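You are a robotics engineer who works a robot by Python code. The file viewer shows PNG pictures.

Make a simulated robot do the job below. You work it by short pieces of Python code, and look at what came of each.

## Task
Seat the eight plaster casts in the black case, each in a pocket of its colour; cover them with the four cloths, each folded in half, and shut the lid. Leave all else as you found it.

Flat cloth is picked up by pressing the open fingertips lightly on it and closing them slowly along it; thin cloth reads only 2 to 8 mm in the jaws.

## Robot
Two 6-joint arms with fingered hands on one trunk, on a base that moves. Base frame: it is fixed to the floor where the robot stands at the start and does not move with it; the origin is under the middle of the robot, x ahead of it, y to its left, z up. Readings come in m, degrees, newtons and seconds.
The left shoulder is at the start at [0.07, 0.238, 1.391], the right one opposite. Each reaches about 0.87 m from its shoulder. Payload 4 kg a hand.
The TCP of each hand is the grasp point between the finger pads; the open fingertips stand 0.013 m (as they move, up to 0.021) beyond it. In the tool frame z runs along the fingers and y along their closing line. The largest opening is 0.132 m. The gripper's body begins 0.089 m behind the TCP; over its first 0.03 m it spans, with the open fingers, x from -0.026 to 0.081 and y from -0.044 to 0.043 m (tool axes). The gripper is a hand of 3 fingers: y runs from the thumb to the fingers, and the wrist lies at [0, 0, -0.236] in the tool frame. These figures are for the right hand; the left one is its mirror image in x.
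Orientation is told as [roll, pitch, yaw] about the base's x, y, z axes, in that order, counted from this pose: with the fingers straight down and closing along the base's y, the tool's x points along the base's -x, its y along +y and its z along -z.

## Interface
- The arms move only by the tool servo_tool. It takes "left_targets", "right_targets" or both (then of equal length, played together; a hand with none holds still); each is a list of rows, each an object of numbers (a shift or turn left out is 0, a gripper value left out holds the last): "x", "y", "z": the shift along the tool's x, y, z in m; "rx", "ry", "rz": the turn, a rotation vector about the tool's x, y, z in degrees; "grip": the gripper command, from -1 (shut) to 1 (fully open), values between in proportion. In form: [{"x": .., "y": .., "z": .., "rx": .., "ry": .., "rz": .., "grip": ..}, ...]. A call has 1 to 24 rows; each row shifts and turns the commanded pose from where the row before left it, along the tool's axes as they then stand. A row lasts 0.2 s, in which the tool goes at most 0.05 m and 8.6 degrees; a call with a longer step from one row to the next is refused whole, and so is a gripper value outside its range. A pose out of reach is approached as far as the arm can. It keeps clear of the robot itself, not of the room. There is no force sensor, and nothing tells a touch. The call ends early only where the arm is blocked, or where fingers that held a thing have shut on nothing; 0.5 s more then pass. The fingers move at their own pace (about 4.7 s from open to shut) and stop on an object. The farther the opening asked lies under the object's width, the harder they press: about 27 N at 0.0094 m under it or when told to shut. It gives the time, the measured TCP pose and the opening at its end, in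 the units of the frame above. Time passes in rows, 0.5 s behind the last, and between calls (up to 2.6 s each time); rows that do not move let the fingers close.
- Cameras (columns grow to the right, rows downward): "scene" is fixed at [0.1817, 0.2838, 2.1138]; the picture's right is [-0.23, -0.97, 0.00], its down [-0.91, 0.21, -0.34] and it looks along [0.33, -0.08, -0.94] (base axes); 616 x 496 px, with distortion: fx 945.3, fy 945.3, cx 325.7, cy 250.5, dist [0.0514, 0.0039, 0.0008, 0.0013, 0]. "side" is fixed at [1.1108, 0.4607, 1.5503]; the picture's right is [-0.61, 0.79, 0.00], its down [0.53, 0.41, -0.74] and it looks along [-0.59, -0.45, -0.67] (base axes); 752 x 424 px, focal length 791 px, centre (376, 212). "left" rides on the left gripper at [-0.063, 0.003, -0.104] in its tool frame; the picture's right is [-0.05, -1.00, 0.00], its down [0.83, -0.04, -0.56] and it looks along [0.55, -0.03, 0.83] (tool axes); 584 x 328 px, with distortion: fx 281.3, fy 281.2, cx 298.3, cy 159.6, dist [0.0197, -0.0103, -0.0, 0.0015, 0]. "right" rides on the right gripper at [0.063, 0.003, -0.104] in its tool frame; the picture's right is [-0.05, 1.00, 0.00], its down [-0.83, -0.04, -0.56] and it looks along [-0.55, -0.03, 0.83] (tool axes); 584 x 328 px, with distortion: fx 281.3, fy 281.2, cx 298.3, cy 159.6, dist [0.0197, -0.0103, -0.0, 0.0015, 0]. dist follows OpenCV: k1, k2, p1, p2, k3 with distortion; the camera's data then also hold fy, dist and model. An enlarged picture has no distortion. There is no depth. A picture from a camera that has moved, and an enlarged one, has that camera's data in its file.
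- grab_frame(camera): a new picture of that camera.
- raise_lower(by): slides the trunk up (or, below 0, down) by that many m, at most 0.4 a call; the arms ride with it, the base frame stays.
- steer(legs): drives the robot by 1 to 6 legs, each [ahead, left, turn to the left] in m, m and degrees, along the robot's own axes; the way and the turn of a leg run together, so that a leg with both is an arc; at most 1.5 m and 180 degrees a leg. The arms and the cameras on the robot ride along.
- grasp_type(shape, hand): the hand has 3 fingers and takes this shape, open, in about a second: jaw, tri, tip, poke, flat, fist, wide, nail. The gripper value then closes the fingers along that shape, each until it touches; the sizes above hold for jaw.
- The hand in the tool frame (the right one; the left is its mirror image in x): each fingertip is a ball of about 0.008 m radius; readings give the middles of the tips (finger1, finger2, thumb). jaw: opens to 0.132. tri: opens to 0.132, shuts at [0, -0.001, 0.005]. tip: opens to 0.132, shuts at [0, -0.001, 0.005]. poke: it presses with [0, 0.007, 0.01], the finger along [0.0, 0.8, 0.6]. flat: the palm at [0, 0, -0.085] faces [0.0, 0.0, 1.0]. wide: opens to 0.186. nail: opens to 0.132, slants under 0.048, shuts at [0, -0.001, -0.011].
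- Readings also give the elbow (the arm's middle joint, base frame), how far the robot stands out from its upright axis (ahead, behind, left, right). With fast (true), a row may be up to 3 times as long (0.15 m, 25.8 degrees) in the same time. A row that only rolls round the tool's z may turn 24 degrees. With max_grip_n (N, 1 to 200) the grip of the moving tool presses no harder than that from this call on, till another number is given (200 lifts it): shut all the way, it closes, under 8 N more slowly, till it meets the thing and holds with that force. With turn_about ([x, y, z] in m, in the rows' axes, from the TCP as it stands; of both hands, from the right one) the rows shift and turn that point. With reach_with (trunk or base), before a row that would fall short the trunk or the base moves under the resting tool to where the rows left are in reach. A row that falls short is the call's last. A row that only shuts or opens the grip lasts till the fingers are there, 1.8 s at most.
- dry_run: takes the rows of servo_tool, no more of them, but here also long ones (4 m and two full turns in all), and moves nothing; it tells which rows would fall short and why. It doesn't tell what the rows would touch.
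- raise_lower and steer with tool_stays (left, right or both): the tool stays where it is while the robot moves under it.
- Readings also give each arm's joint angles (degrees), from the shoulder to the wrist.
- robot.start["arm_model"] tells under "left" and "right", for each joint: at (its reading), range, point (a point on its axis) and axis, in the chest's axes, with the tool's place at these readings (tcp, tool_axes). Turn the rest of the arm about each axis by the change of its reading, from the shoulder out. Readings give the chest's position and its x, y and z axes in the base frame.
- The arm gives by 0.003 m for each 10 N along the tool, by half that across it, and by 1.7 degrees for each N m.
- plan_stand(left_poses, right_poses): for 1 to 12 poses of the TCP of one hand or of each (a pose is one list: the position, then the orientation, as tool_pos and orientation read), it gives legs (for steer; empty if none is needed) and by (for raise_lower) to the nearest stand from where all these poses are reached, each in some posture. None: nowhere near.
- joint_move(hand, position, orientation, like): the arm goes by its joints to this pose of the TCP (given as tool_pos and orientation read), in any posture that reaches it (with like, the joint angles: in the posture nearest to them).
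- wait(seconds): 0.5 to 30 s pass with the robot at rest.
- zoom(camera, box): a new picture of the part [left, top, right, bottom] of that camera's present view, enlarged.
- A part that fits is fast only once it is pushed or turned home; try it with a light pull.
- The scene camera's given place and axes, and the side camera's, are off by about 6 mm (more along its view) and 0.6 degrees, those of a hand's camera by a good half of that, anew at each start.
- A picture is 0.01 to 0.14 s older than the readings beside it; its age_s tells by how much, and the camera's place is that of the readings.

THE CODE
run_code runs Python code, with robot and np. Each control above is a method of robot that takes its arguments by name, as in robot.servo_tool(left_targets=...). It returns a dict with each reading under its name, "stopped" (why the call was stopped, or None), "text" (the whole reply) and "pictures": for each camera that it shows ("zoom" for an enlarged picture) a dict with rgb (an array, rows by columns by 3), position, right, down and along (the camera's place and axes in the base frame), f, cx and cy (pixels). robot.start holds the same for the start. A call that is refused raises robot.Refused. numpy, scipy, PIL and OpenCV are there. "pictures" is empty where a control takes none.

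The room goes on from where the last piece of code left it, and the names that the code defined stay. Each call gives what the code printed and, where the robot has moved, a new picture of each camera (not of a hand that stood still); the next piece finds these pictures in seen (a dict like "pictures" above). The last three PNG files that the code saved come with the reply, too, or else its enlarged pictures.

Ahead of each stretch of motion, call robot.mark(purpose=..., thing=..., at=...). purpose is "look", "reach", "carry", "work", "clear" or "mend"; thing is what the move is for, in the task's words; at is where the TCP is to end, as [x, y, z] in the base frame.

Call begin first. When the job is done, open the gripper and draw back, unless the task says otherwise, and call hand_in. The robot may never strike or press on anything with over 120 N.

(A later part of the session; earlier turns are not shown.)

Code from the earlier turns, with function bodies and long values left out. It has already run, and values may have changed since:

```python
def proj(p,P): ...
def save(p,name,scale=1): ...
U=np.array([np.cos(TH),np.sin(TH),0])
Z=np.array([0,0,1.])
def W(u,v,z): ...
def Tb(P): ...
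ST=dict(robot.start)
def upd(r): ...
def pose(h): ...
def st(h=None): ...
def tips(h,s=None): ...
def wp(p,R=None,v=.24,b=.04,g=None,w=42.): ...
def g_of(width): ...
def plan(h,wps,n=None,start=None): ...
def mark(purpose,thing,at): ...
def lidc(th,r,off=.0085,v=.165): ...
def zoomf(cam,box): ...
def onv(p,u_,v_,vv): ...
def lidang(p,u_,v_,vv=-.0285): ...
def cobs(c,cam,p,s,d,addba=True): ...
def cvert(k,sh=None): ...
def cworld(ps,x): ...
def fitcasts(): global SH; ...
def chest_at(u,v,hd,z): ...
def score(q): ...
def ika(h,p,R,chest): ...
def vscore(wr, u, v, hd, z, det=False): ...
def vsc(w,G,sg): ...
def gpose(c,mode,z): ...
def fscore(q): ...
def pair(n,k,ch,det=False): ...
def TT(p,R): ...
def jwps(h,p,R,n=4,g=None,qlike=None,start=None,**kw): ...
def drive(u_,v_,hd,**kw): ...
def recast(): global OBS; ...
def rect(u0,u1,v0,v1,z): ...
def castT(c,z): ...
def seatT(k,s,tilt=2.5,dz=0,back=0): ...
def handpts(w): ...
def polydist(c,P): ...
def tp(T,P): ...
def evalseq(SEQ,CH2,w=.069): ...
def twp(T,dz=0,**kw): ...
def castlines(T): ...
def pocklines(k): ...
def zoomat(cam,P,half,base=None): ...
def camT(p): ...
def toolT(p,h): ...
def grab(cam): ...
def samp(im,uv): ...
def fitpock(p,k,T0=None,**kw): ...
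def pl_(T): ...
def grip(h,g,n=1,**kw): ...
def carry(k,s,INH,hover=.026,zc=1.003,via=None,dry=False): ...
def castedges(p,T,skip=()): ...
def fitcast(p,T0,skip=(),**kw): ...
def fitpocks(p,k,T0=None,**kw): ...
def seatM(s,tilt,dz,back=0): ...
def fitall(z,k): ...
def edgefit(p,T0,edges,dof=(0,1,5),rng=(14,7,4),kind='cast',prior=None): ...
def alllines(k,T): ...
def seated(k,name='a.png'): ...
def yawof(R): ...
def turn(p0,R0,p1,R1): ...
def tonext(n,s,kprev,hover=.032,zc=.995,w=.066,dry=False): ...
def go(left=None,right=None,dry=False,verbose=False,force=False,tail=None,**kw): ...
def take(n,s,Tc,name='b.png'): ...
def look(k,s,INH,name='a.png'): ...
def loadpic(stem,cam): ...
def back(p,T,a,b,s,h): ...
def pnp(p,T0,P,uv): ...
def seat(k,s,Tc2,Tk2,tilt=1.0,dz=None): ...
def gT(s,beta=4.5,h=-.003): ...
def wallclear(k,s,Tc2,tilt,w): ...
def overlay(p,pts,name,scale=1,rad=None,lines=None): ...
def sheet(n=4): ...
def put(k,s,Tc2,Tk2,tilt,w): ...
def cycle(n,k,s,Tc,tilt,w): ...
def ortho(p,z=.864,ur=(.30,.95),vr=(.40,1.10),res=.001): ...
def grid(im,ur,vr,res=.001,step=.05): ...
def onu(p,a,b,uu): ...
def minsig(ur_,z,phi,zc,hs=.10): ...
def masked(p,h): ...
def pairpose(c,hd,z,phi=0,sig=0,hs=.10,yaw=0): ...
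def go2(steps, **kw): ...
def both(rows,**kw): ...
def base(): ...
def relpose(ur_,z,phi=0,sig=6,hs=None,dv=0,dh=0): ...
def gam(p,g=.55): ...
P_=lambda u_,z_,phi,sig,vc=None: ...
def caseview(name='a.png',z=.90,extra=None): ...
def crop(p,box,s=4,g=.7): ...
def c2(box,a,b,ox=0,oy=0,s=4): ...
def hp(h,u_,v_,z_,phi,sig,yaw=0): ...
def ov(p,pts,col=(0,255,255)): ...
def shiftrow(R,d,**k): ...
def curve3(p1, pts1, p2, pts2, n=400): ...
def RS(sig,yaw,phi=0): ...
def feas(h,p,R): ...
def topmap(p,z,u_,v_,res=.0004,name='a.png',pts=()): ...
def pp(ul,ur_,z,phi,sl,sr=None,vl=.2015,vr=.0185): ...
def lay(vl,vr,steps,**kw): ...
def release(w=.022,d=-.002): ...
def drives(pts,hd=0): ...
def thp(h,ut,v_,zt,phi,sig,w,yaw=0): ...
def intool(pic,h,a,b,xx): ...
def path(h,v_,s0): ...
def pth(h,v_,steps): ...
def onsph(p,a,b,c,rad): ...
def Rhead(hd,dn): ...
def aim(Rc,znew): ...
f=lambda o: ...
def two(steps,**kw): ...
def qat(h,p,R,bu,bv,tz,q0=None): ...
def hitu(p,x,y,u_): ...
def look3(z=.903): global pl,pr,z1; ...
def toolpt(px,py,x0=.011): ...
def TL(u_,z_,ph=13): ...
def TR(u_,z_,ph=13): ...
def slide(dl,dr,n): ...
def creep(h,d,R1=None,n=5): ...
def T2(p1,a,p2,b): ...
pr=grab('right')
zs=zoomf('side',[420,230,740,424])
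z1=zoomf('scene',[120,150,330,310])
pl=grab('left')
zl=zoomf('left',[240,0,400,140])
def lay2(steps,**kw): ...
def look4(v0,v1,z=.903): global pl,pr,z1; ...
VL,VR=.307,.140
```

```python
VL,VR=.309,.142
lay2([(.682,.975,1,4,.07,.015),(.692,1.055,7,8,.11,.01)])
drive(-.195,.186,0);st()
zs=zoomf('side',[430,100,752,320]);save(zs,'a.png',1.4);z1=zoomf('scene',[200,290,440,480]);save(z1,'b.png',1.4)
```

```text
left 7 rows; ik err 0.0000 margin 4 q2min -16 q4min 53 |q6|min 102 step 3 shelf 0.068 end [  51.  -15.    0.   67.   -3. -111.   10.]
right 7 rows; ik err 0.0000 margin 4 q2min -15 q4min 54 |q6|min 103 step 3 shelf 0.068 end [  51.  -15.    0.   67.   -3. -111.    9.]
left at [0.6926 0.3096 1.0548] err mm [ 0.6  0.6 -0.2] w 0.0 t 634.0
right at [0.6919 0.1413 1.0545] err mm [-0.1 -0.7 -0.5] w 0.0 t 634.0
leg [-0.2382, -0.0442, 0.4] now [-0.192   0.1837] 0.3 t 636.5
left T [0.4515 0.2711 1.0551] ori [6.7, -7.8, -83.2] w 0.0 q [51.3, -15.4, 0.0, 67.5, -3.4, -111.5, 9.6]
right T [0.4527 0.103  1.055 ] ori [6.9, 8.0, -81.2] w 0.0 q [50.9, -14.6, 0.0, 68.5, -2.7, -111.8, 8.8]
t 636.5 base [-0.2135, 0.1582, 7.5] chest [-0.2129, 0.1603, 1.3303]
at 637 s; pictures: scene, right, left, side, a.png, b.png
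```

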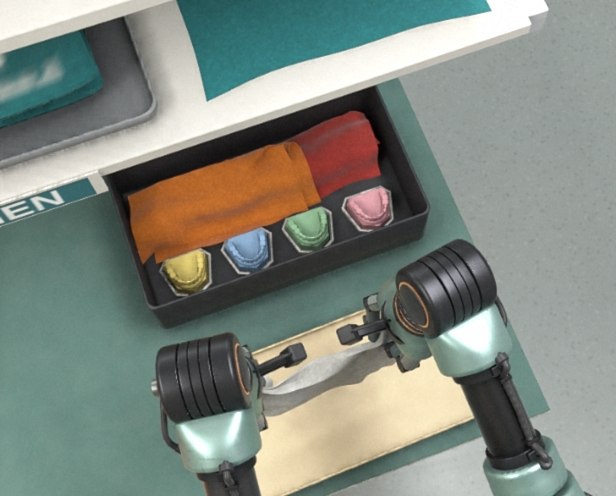

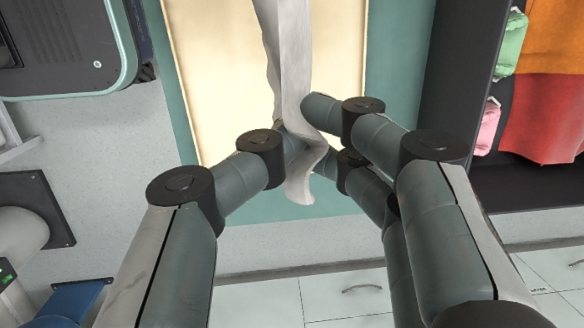

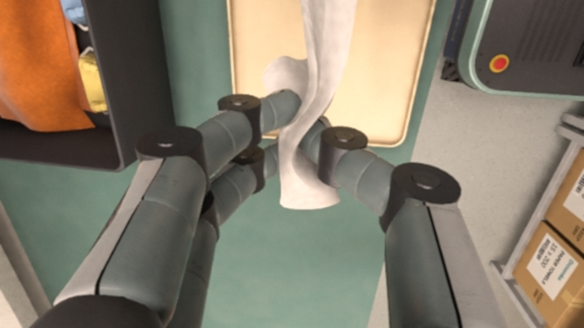

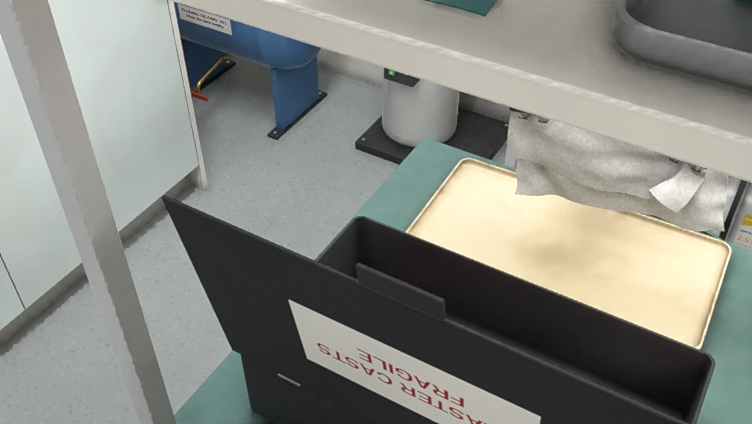

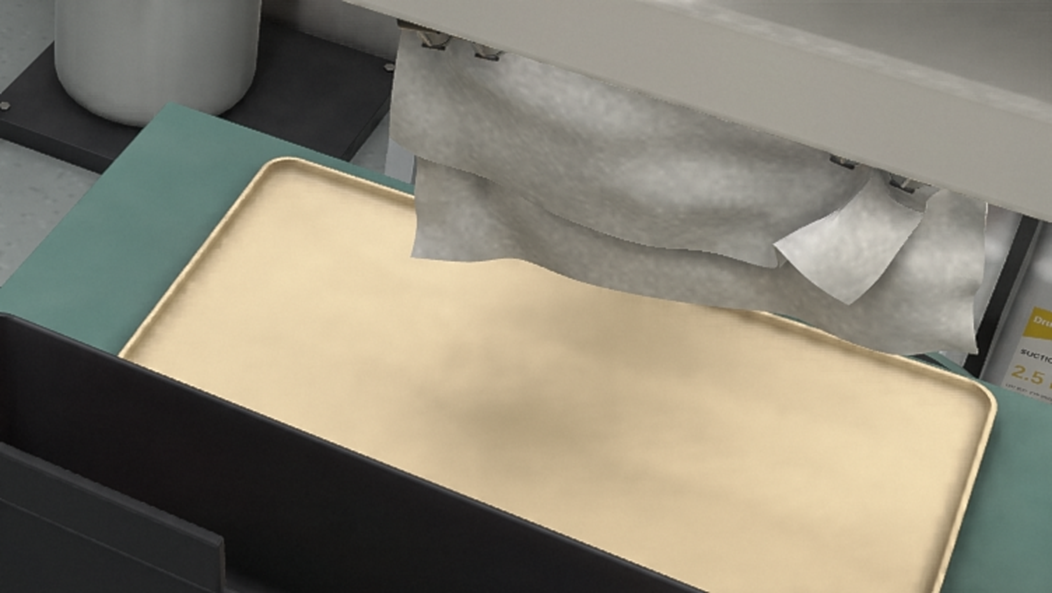

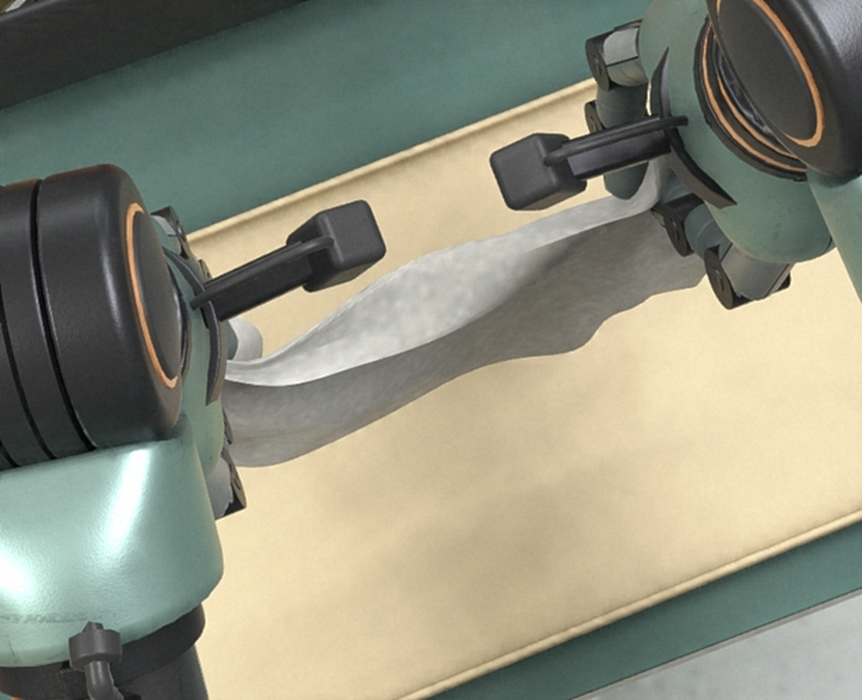

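```python
for n_,px in[('farR',(392,143)),('far',(520,193)),('far',(650,247)),('far',(775,266)),('farL corner',(850,303)),('nearR',(412,257)),('near',(520,259)),('near',(620,290)),('near',(760,312)),('near',(900,355)),('nearL',(977,352))]:
    print(n_,[hitu(zs,px[0]/1.4,px[1]/1.4,u_).round(3) for u_ in(.43,.445,.46,.475)])
for px in[(700,283),(640,300),(580,348),(470,370),(280,466)]: print([hitu(z1,px[0]/1.4,px[1]/1.4,u_).round(3) for u_ in(.425,.435,.445)])
```

```text
farR [array([0.43 , 0.072, 0.96 ]), array([0.445, 0.077, 0.972]), array([0.46 , 0.082, 0.984]), array([0.475, 0.087, 0.997])]
far [array([0.43 , 0.133, 0.956]), array([0.445, 0.136, 0.969]), array([0.46 , 0.14 , 0.981]), array([0.475, 0.144, 0.993])]
far [array([0.43 , 0.192, 0.951]), array([0.445, 0.195, 0.963]), array([0.46 , 0.197, 0.976]), array([0.475, 0.2  , 0.988])]
far [array([0.43 , 0.243, 0.963]), array([0.445, 0.245, 0.975]), array([0.46 , 0.246, 0.987]), array([0.475, 0.248, 0.999])]
farL corner [array([0.43 , 0.276, 0.957]), array([0.445, 0.277, 0.969]), array([0.46 , 0.278, 0.981]), array([0.475, 0.278, 0.993])]
nearR [array([0.43 , 0.089, 0.9  ]), array([0.445, 0.093, 0.913]), array([0.46 , 0.098, 0.927]), array([0.475, 0.103, 0.94 ])]
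near [array([0.43 , 0.138, 0.92 ]), array([0.445, 0.142, 0.933]), array([0.46 , 0.145, 0.946]), array([0.475, 0.149, 0.959])]
near [array([0.43 , 0.184, 0.923]), array([0.445, 0.187, 0.935]), array([0.46 , 0.19 , 0.948]), array([0.475, 0.192, 0.961])]
near [array([0.43 , 0.243, 0.936]), array([0.445, 0.245, 0.949]), array([0.46 , 0.246, 0.962]), array([0.475, 0.247, 0.974])]
near [array([0.43 , 0.301, 0.939]), array([0.445, 0.301, 0.952]), array([0.46 , 0.301, 0.964]), array([0.475, 0.302, 0.977])]
nearL [array([0.43 , 0.328, 0.953]), array([0.445, 0.327, 0.966]), array([0.46 , 0.327, 0.978]), array([0.475, 0.327, 0.99 ])]
[array([0.425, 0.106, 1.036]), array([0.435, 0.099, 0.985]), array([0.445, 0.092, 0.934])]
[array([0.425, 0.128, 1.045]), array([0.435, 0.121, 0.994]), array([0.445, 0.115, 0.944])]
[array([0.425, 0.147, 1.005]), array([0.435, 0.142, 0.953]), array([0.445, 0.136, 0.9  ])]
[array([0.425, 0.186, 1.036]), array([0.435, 0.182, 0.985]), array([0.445, 0.179, 0.934])]
[array([0.425, 0.252, 0.998]), array([0.435, 0.252, 0.945]), array([0.445, 0.252, 0.892])]
at 637 s; pictures: none, as the robot has not moved
```

```python
mark('mend','white cloth',W(.535,.10,.897))
go(left=[wp(*hp('left',.412,.268,.988,2,9),v=.12,b=.008),wp(*hp('left',.452,.266,.942,11,6),v=.07,b=.015),wp(*hp('left',.510,.266,.896,22,5),v=.07)],
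   right=[wp(*hp('right',.412,.103,1.013,3,9),v=.10,b=.008),wp(*hp('right',.472,.102,.952,13,6),v=.09,b=.015),wp(*hp('right',.538,.102,.898,26,5),v=.07)])
z1=zoomf('scene',[200,290,440,480]);topmap(z1,.868,(.34,.62),(.02,.36),name='c.png');zs=zoomf('side',[430,130,752,350]);save(zs,'a.png',1.3)
pl=grab('left');pr=grab('right');save(np.vstack([pl['rgb'],pr['rgb']]),'b.png',1.5)
```

```text
left 15 rows; ik err 0.0000 margin 4 q2min -16 q4min 48 |q6|min 70 step 4 shelf 0.196 end [ 44. -15.   0.  48.  -9. -70.   8.]
right 15 rows; ik err 0.0000 margin 2 q2min -15 q4min 42 |q6|min 63 step 5 shelf 0.197 end [ 47. -13.   0.  42.  -8. -63.   9.]
left hand would fall short: row 9 (row 9: the arm would meet the robot's body; short by 0.012 m and 2.0 degrees; another posture of the arm reaches the last pose; with reach_with the robot looks for a place from which the rows are in reach)
left fingertips at the last pose, as now bent (base frame): [[0.481, 0.316, 0.893], [0.478, 0.34, 0.891], [0.468, 0.326, 0.888]]
right fingertips at the last pose, as now bent (base frame): [[0.529, 0.183, 0.897], [0.532, 0.159, 0.895], [0.519, 0.169, 0.891]]
Traceback (most recent call last):
  File "code344", line 3, in <module>
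    go(left=[wp(*hp('left',.412,.268,.988,2,9),v=.12,b=.008),wp(*hp('left',.452,.266,.942,11,6),v=.07,b=.015),wp(*hp('left',.510,.266,.896,22,5),v=.07)],
    ~~^^^^^^^^^^^^^^^^^^^^^^^^^^^^^^^^^^^^^^^^^^^^^^^^^^^^^^^^^^^^^^^^^^^^^^^^^^^^^^^^^^^^^^^^^^^^^^^^^^^^^^^^^^^^^^^^^^^^^^^^^^^^^^^^^^^^^^^^^^^^^^^^^^^
  File "code54", line 11, in go
    if 'fall short' in tx: print(tx);raise RuntimeError('dry run')
                                     ^^^^^^^^^^^^^^^^^^^^^^^^^^^^^
RuntimeError: dry run
at 637 s; pictures: scene, side
```

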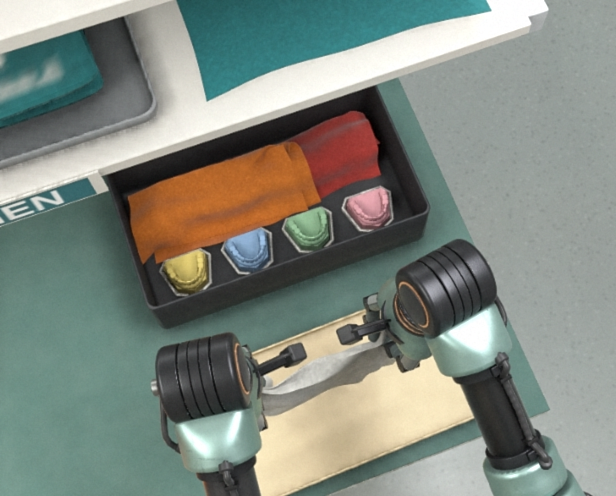

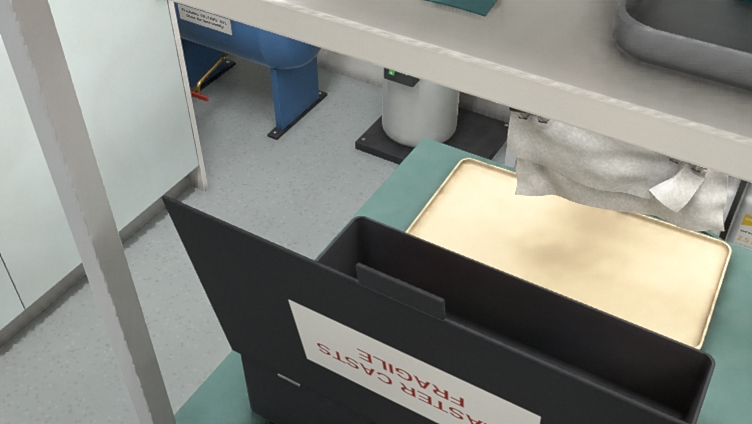

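```python
go(left=[wp(*hp('left',.412,.270,.988,1,10),v=.12,b=.008),wp(*hp('left',.452,.269,.942,9,9),v=.07,b=.015),wp(*hp('left',.510,.268,.896,21,7),v=.07)],
   right=[wp(*hp('right',.412,.105,1.013,3,10),v=.10,b=.008),wp(*hp('right',.472,.104,.952,12,8),v=.09,b=.015),wp(*hp('right',.538,.104,.898,26,6),v=.07)])
z1=zoomf('scene',[200,290,440,480]);topmap(z1,.868,(.34,.62),(.02,.36),name='c.png');zs=zoomf('side',[430,130,752,350]);save(zs,'a.png',1.3)
pl=grab('left');pr=grab('right');save(np.vstack([pl['rgb'],pr['rgb']]),'b.png',1.5)
```

```text
left 15 rows; ik err 0.0000 margin 4 q2min -15 q4min 47 |q6|min 71 step 4 shelf 0.195 end [ 45. -13.   0.  47.  -5. -71.   7.]
right 15 rows; ik err 0.0000 margin 2 q2min -15 q4min 42 |q6|min 63 step 5 shelf 0.197 end [ 47. -13.   0.  42.  -7. -63.   8.]
left at [0.511  0.2671 0.8954] err mm [ 1.  -0.9 -0.6] w 0.0 t 640.9
right at [0.5384 0.1042 0.8971] err mm [ 0.4  0.2 -0.9] w 0.0 t 640.9
at 641 s; pictures: scene, right, left, side, c.png, a.png, b.png
```

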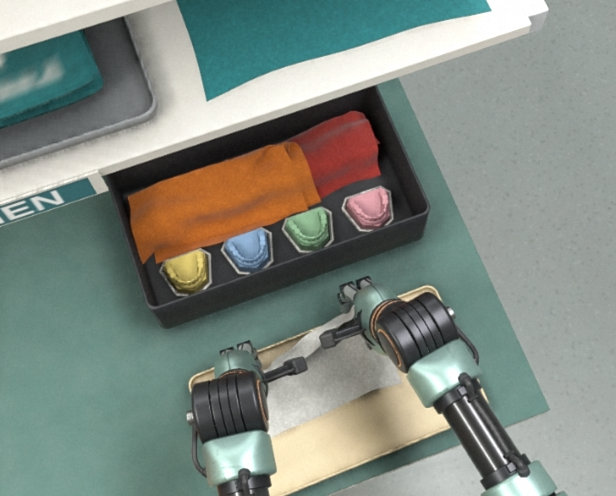

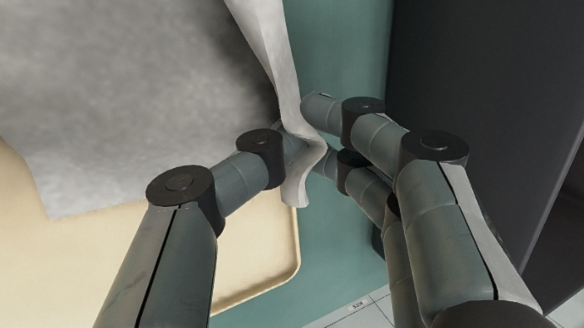

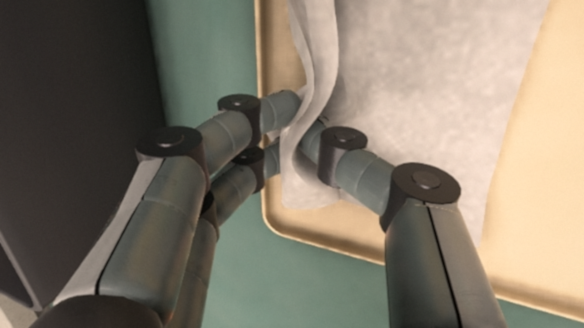

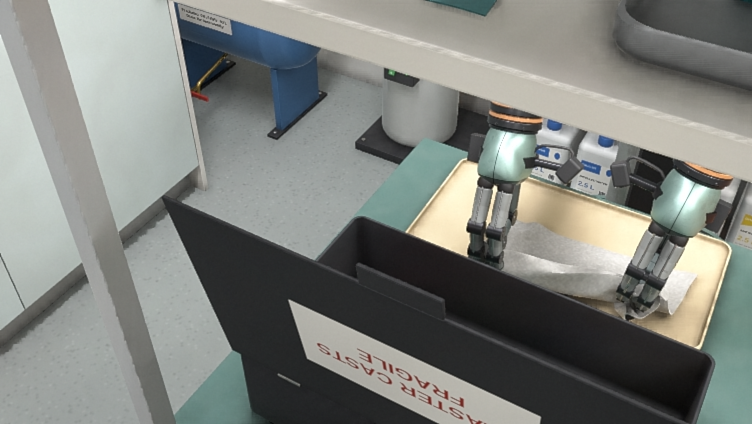

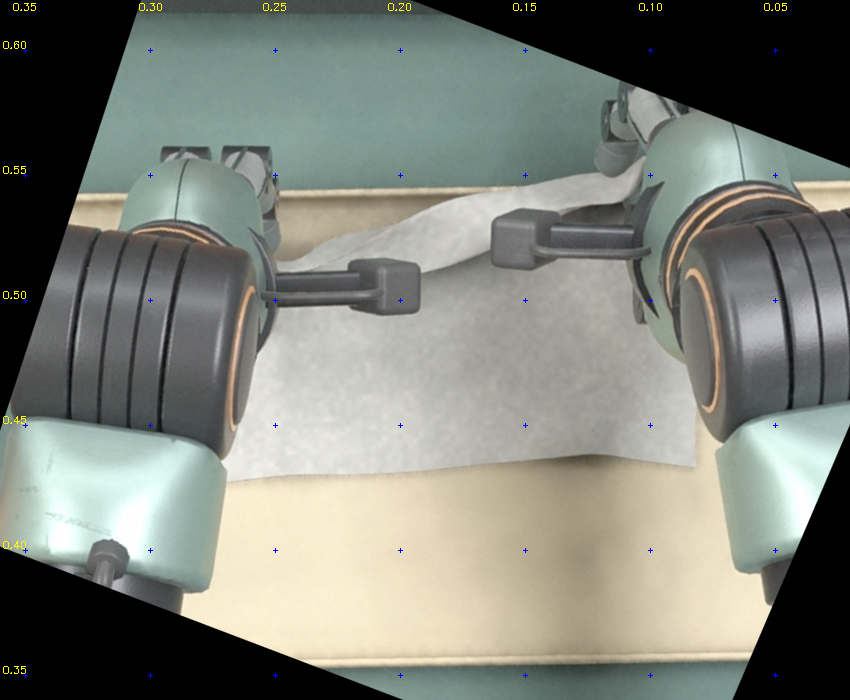

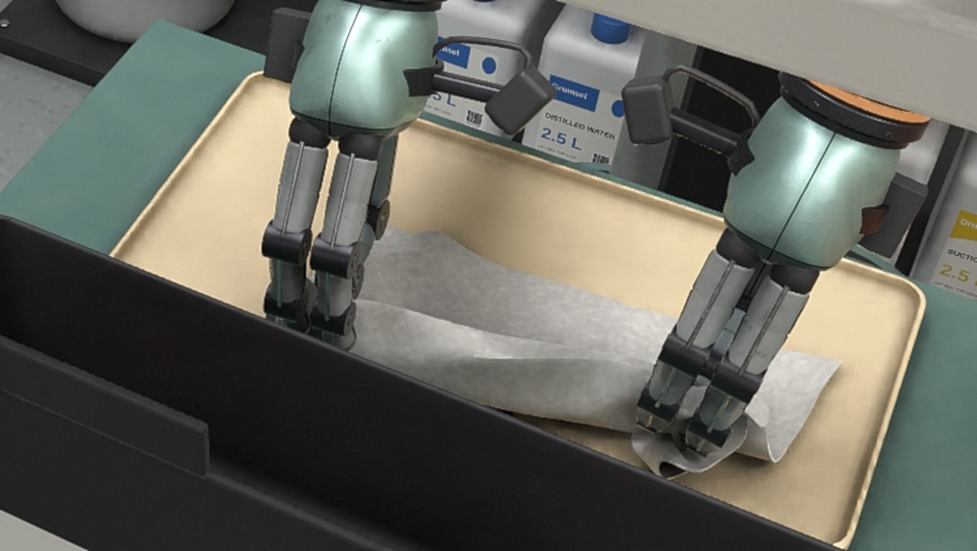

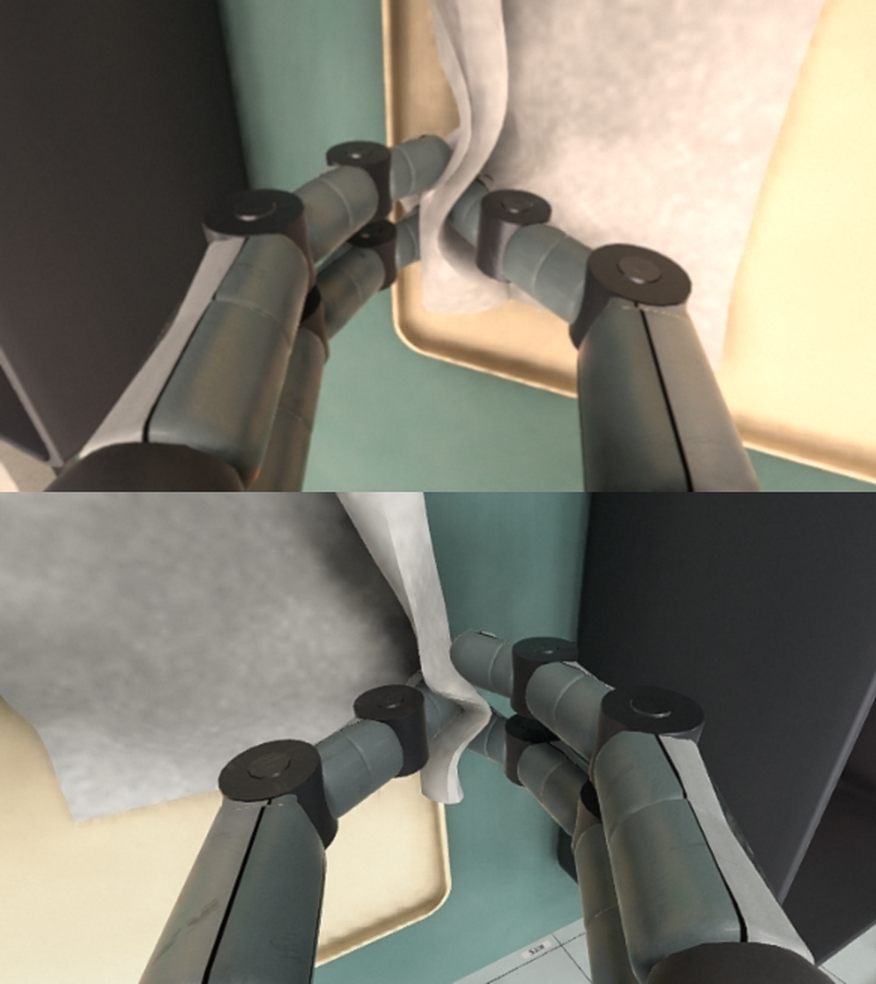

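```python
mark('mend','white cloth',W(.468,.114,.935))
Rl=pose('left')[1];Rr=pose('right')[1]
upd(robot.servo_tool(left_targets=[shiftrow(Rl,Z*.002+U*.002,grip=g_of(.028))]*4,right_targets=[shiftrow(Rr,Z*.002+U*.002,grip=g_of(.028))]*4))
go(left=[wp(*hp('left',.512,.268,.945,17,7),v=.08,b=.015),wp(*hp('left',.457,.285,.945,3,4),v=.08)],
   right=[wp(*hp('right',.538,.104,.945,22,6),v=.08,b=.015),wp(*hp('right',.468,.113,.945,6,6),v=.08)])
def look5(v0,v1,u0=.33,u1=.62,z=.869):
    global pl,pr,z1
    pl=grab('left');pr=grab('right');c=proj(grab('scene'),W((u0+u1)/2,(v0+v1)/2,.87))[0];z1=zoomf('scene',[int(c[0]-145),int(c[1]-115),int(c[0]+145),min(496,int(c[1]+120))])
    A=np.hstack([grid(ortho(gam(p_,g_),z,(u0,u1),vv,.00035),(u0,u1),vv,.00035) for p_,vv,g_ in((pl,(v1-.16,v1),1.4),(pr,(v0,v0+.16),1.))]);save(A,'a.png');topmap(z1,z,(u0,u1),(v0,v1),res=.0004,name='c.png');save(zoomf('side',[420,130,752,350]),'b.png',1.3)
look5(.04,.36)
```

```text
left 8 rows; ik err 0.0000 margin 10 q2min -13 q4min 45 |q6|min 73 step 4 shelf 0.234 end [ 50. -13.   0.  50.  -5. -97.   9.]
right 8 rows; ik err 0.0000 margin 9 q2min -14 q4min 41 |q6|min 66 step 5 shelf 0.236 end [ 50. -14.   0.  49.  -5. -93.  10.]
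left at [0.4568 0.2852 0.9455] err mm [-0.2  0.2  0.5] w 0.0292 t 645.0
right at [0.4679 0.1132 0.9453] err mm [-0.1  0.2  0.3] w 0.0289 t 645.0
at 645 s; pictures: scene, right, left, side, a.png, c.png, b.png
```

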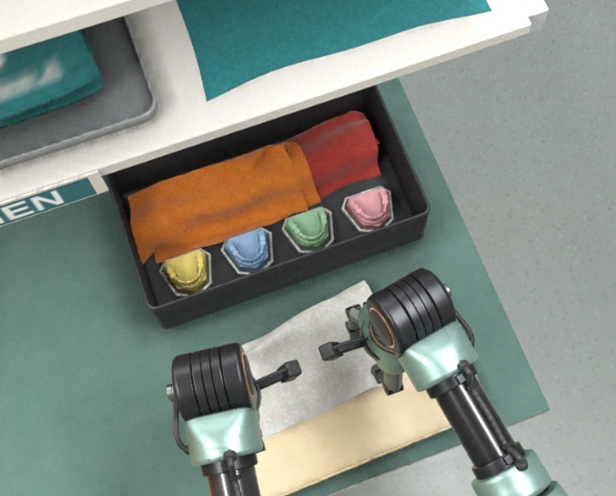

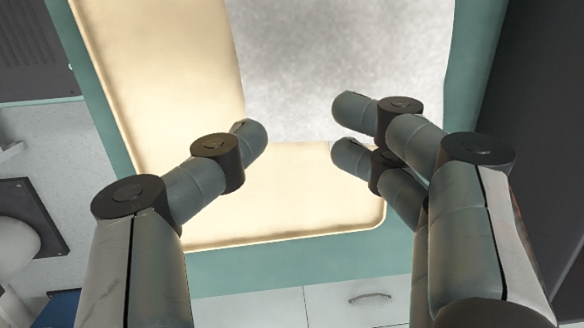

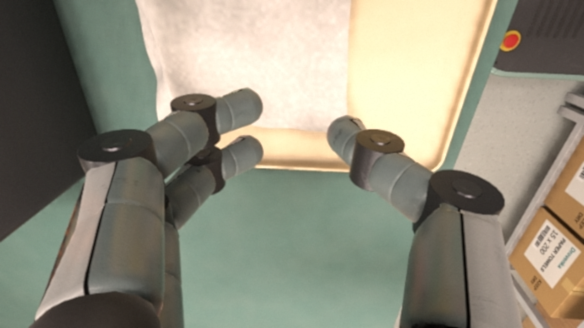

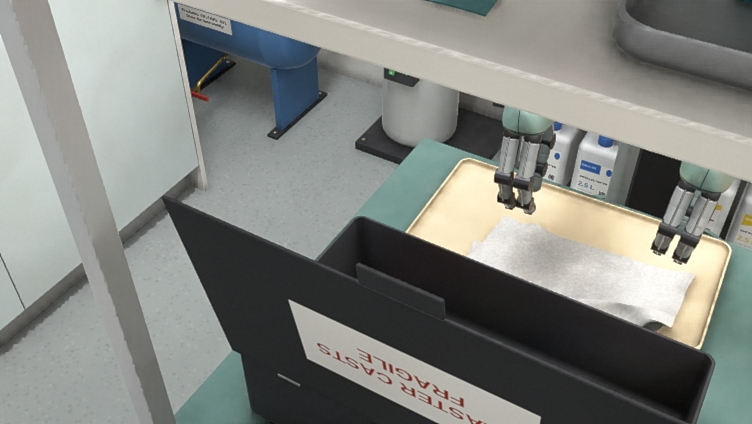

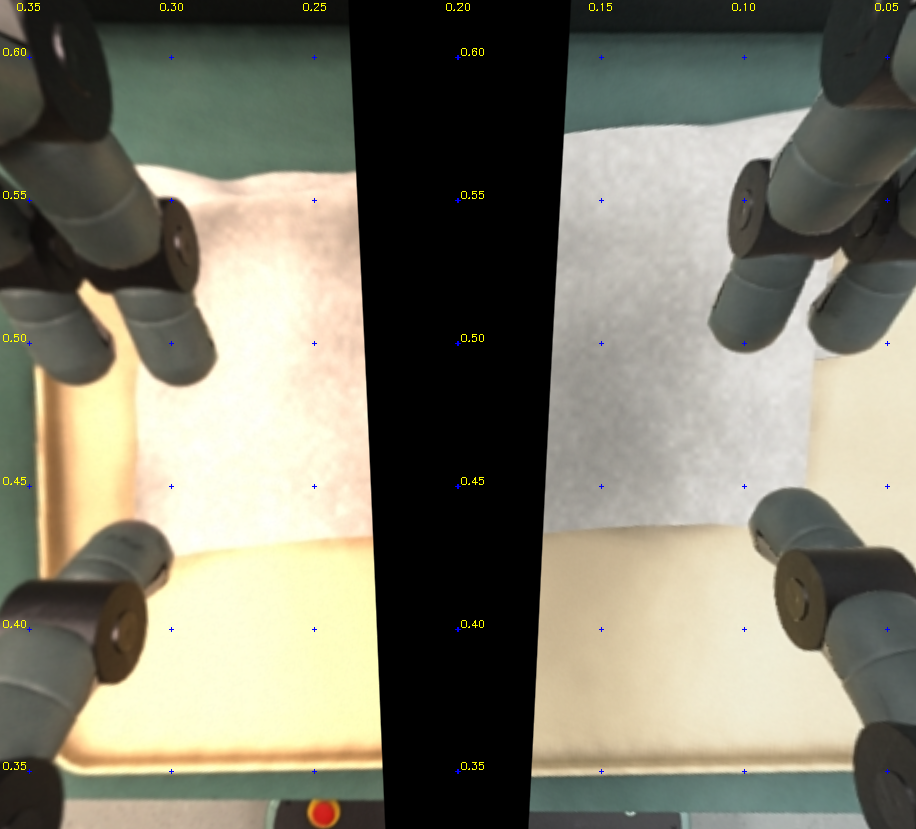

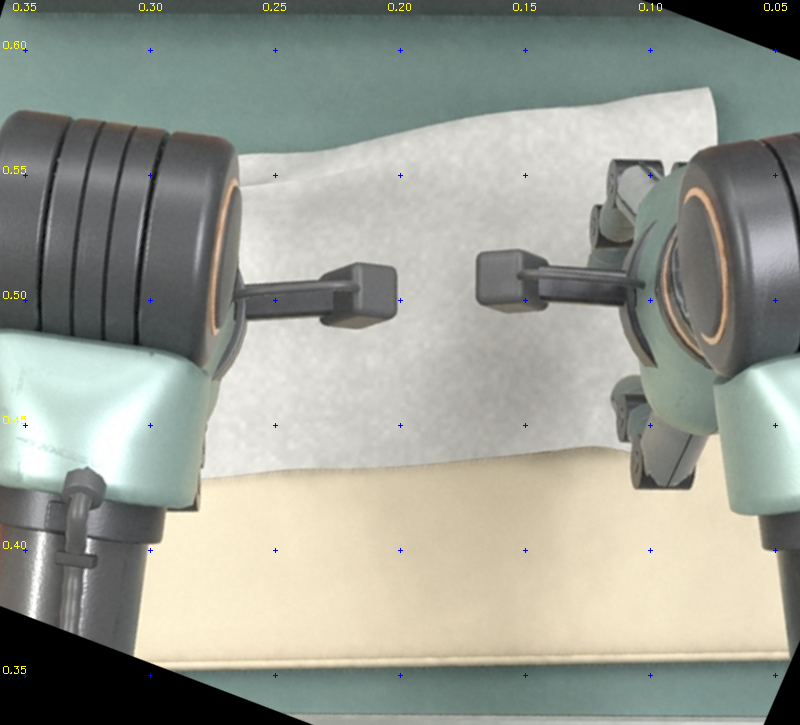

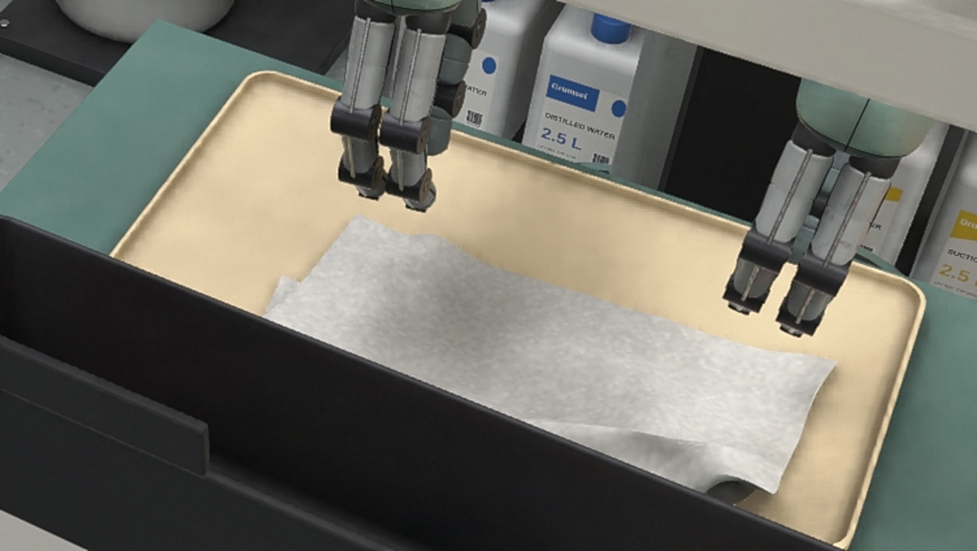

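```python
mark('mend','white cloth',W(.470,.110,.878))
drive(-.168,.195,0,tool_stays='both')
go(left=[wp(*hp('left',.459,.283,.90,1,2),v=.08,b=.01),wp(*hp('left',.459,.283,.8775,1,1),v=.04)],
   right=[wp(*hp('right',.470,.109,.90,1,2),v=.08,b=.01),wp(*hp('right',.470,.109,.8775,1,1),v=.04)])
print(Tb(tips('left')).round(4),Tb(tips('right')).round(4))
pl=grab('left');pr=grab('right');save(np.vstack([gam(pl,1.4)['rgb'],pr['rgb']]),'b.png',1.5)
```

```text
leg [0.0239, 0.0112, -0.3] now [-0.1682  0.1946] -0.1 t 646.8
left 7 rows; ik err 0.0000 margin 8 q2min -15 q4min 42 |q6|min 89 step 4 shelf 0.241 end [ 47. -15.   0.  42.  -9. -89.  11.]
right 7 rows; ik err 0.0000 margin 8 q2min -15 q4min 35 |q6|min 86 step 6 shelf 0.240 end [ 51. -14.   0.  35.  -8. -86.  12.]
left at [0.4589 0.2829 0.8796] err mm [-0.1 -0.1  2.1] w 0.0292 t 648.6
right at [0.4705 0.1091 0.88  ] err mm [0.5 0.1 2.5] w 0.0292 t 648.6
[[0.4805 0.271  0.8745]
 [0.4823 0.2945 0.8747]
 [0.4367 0.2825 0.8751]] [[0.4925 0.1212 0.8758]
 [0.4931 0.0977 0.8752]
 [0.4476 0.1094 0.8754]]
at 649 s; pictures: scene, right, left, side, b.png
```

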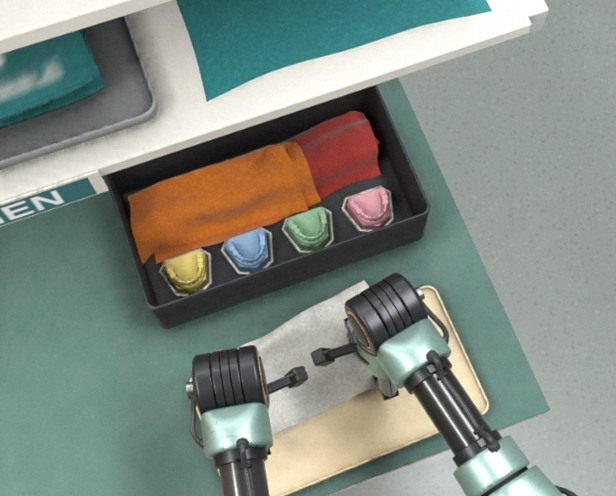

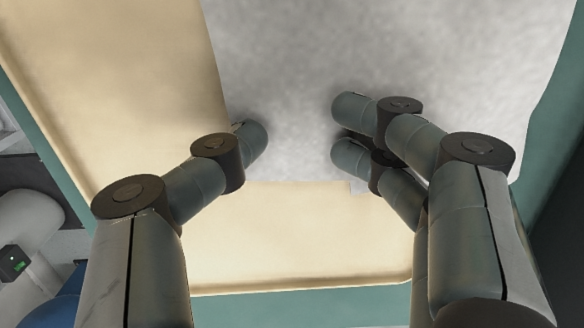

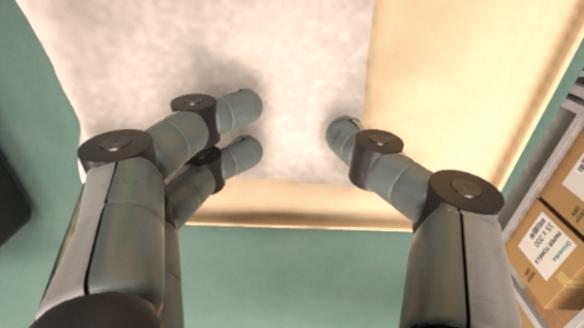

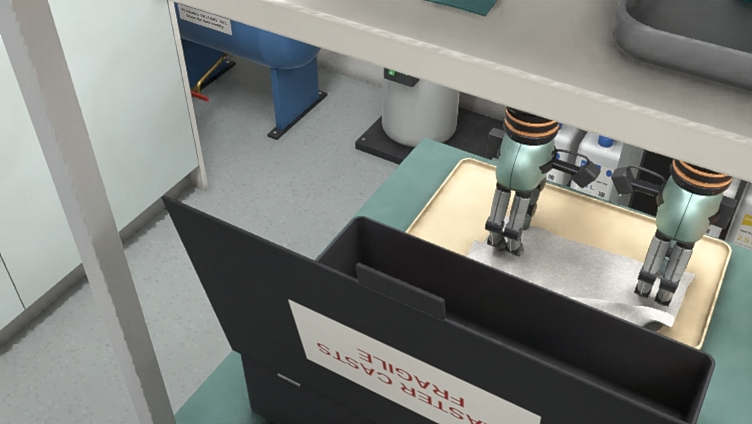

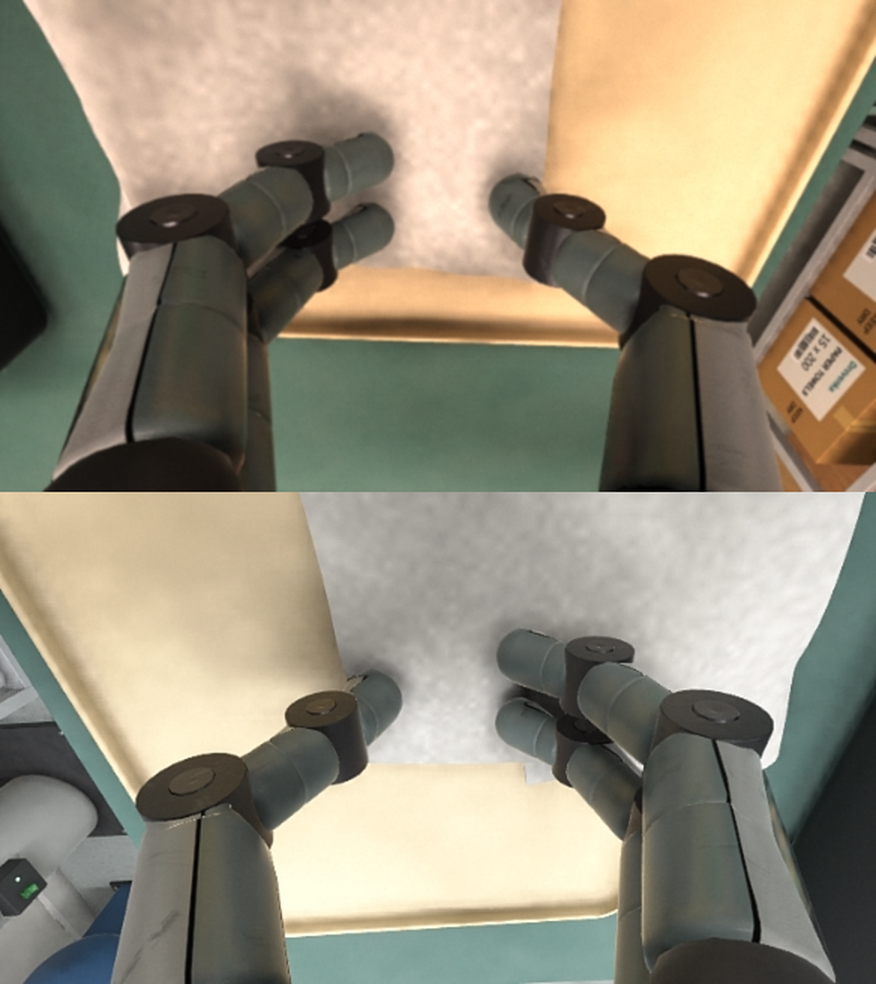

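```python
both([dict(grip=-1.)]*3)
print(np.array(ST['left_fingertips']).round(4),np.array(ST['right_fingertips']).round(4))
pl=grab('left');pr=grab('right');save(np.vstack([gam(pl,1.4)['rgb'],pr['rgb']]),'b.png',1.7);save(zoomf('side',[420,130,752,350]),'a.png',1.3)
```

```text
[[-0.0126 -0.0002  0.0029]
 [ 0.0123  0.0107  0.0026]
 [ 0.0003  0.0012  0.0015]] [[ 0.0119 -0.0122 -0.0005]
 [-0.0127 -0.002   0.0028]
 [-0.0006 -0.0079 -0.0001]]
at 651 s; pictures: scene, right, left, side, b.png, a.png
```

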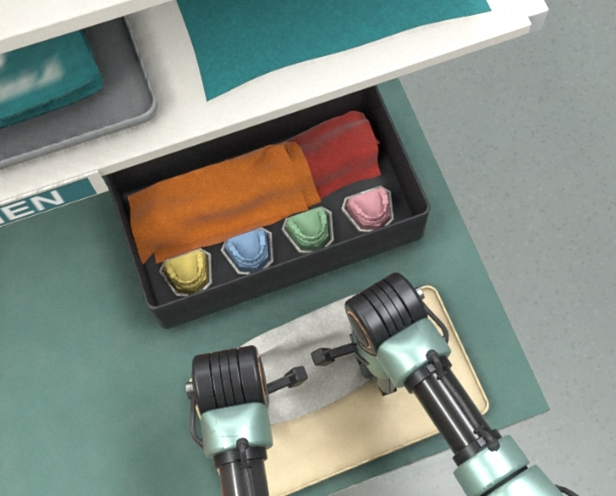

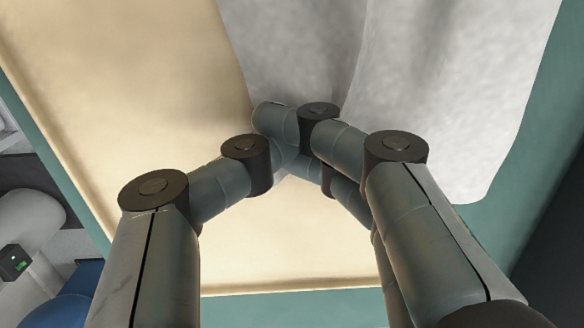

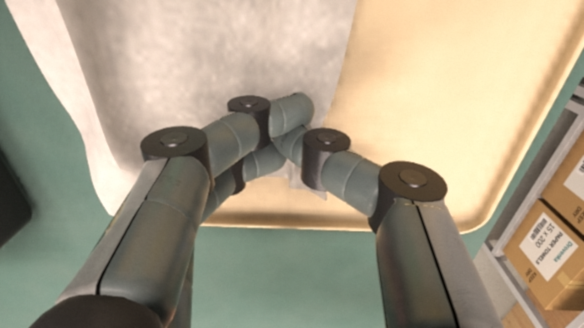

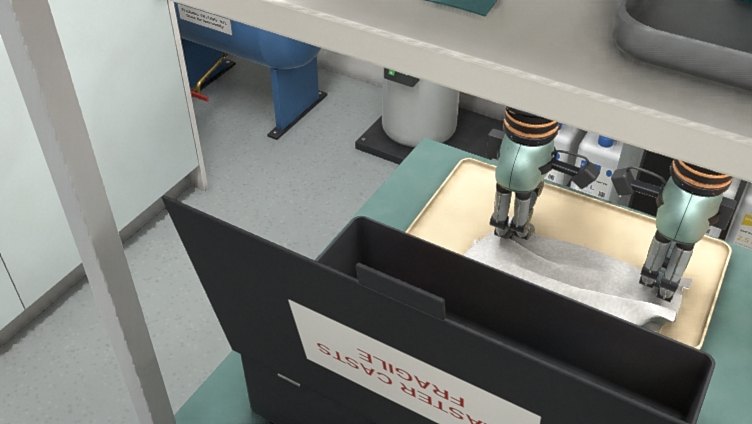

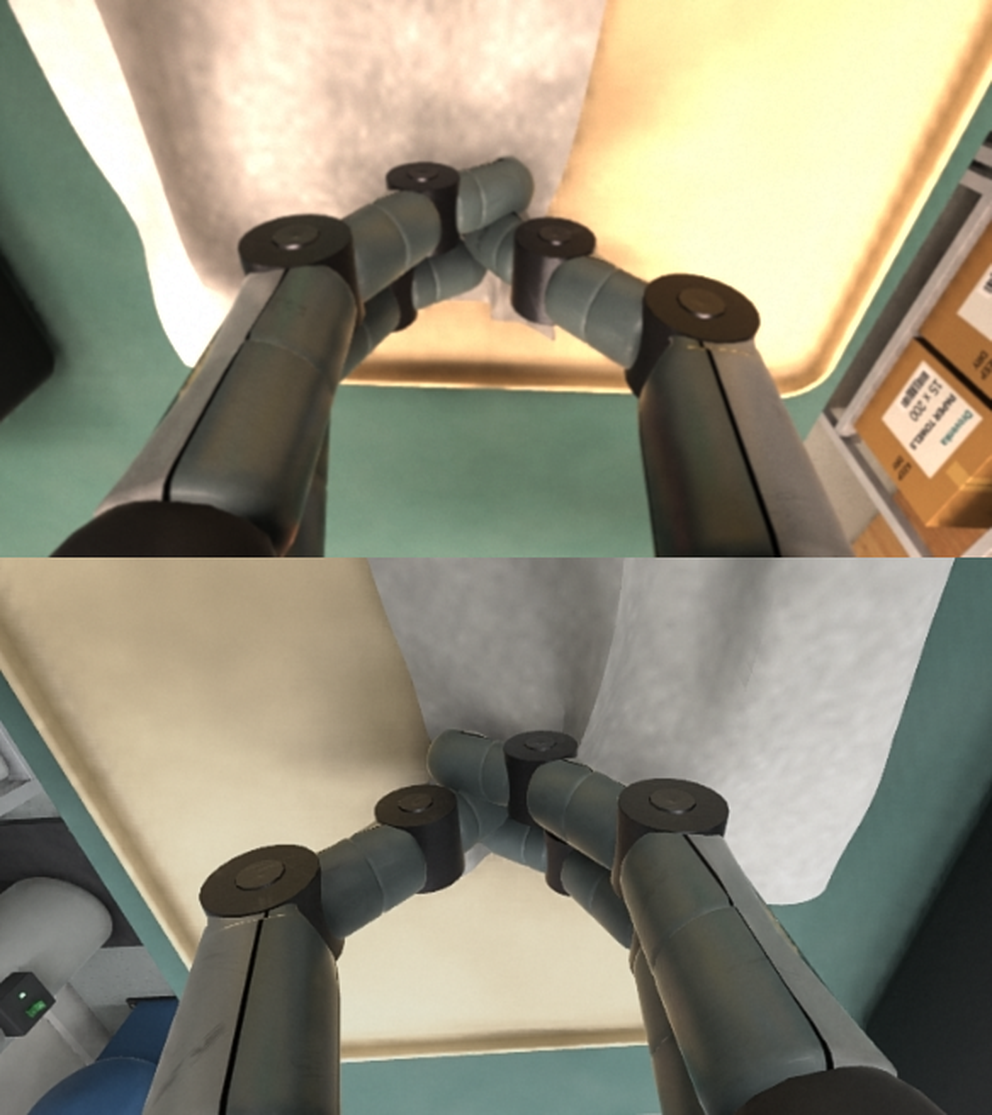

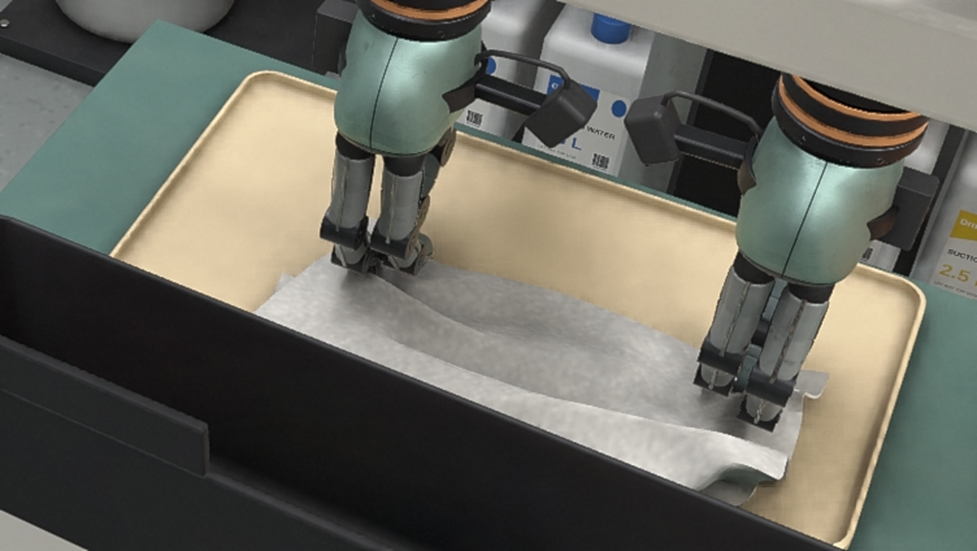

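```python
mark('mend','white cloth',W(.49,.109,.92))
go(right=[wp(*hp('right',.470,.109,.905,2,2),v=.06,b=.01),wp(*hp('right',.488,.109,.935,7,3),v=.06,g=g_of(.042))],tail=[dict(grip=g_of(.042))]*2)
look5(.04,.36);save(zoomf('side',[450,190,620,300]),'b.png',1.3)
```

```text
right 6 rows; ik err 0.0000 margin 8 q2min -15 q4min 39 |q6|min 88 step 4 shelf 0.233 end [ 48. -15.   0.  51.  -8. -92.   9.]
right at [0.4878 0.1095 0.9324] err mm [-0.2  0.5 -2.6] w 0.0414 t 653.6
at 654 s; pictures: scene, right, side, a.png, c.png, b.png
```

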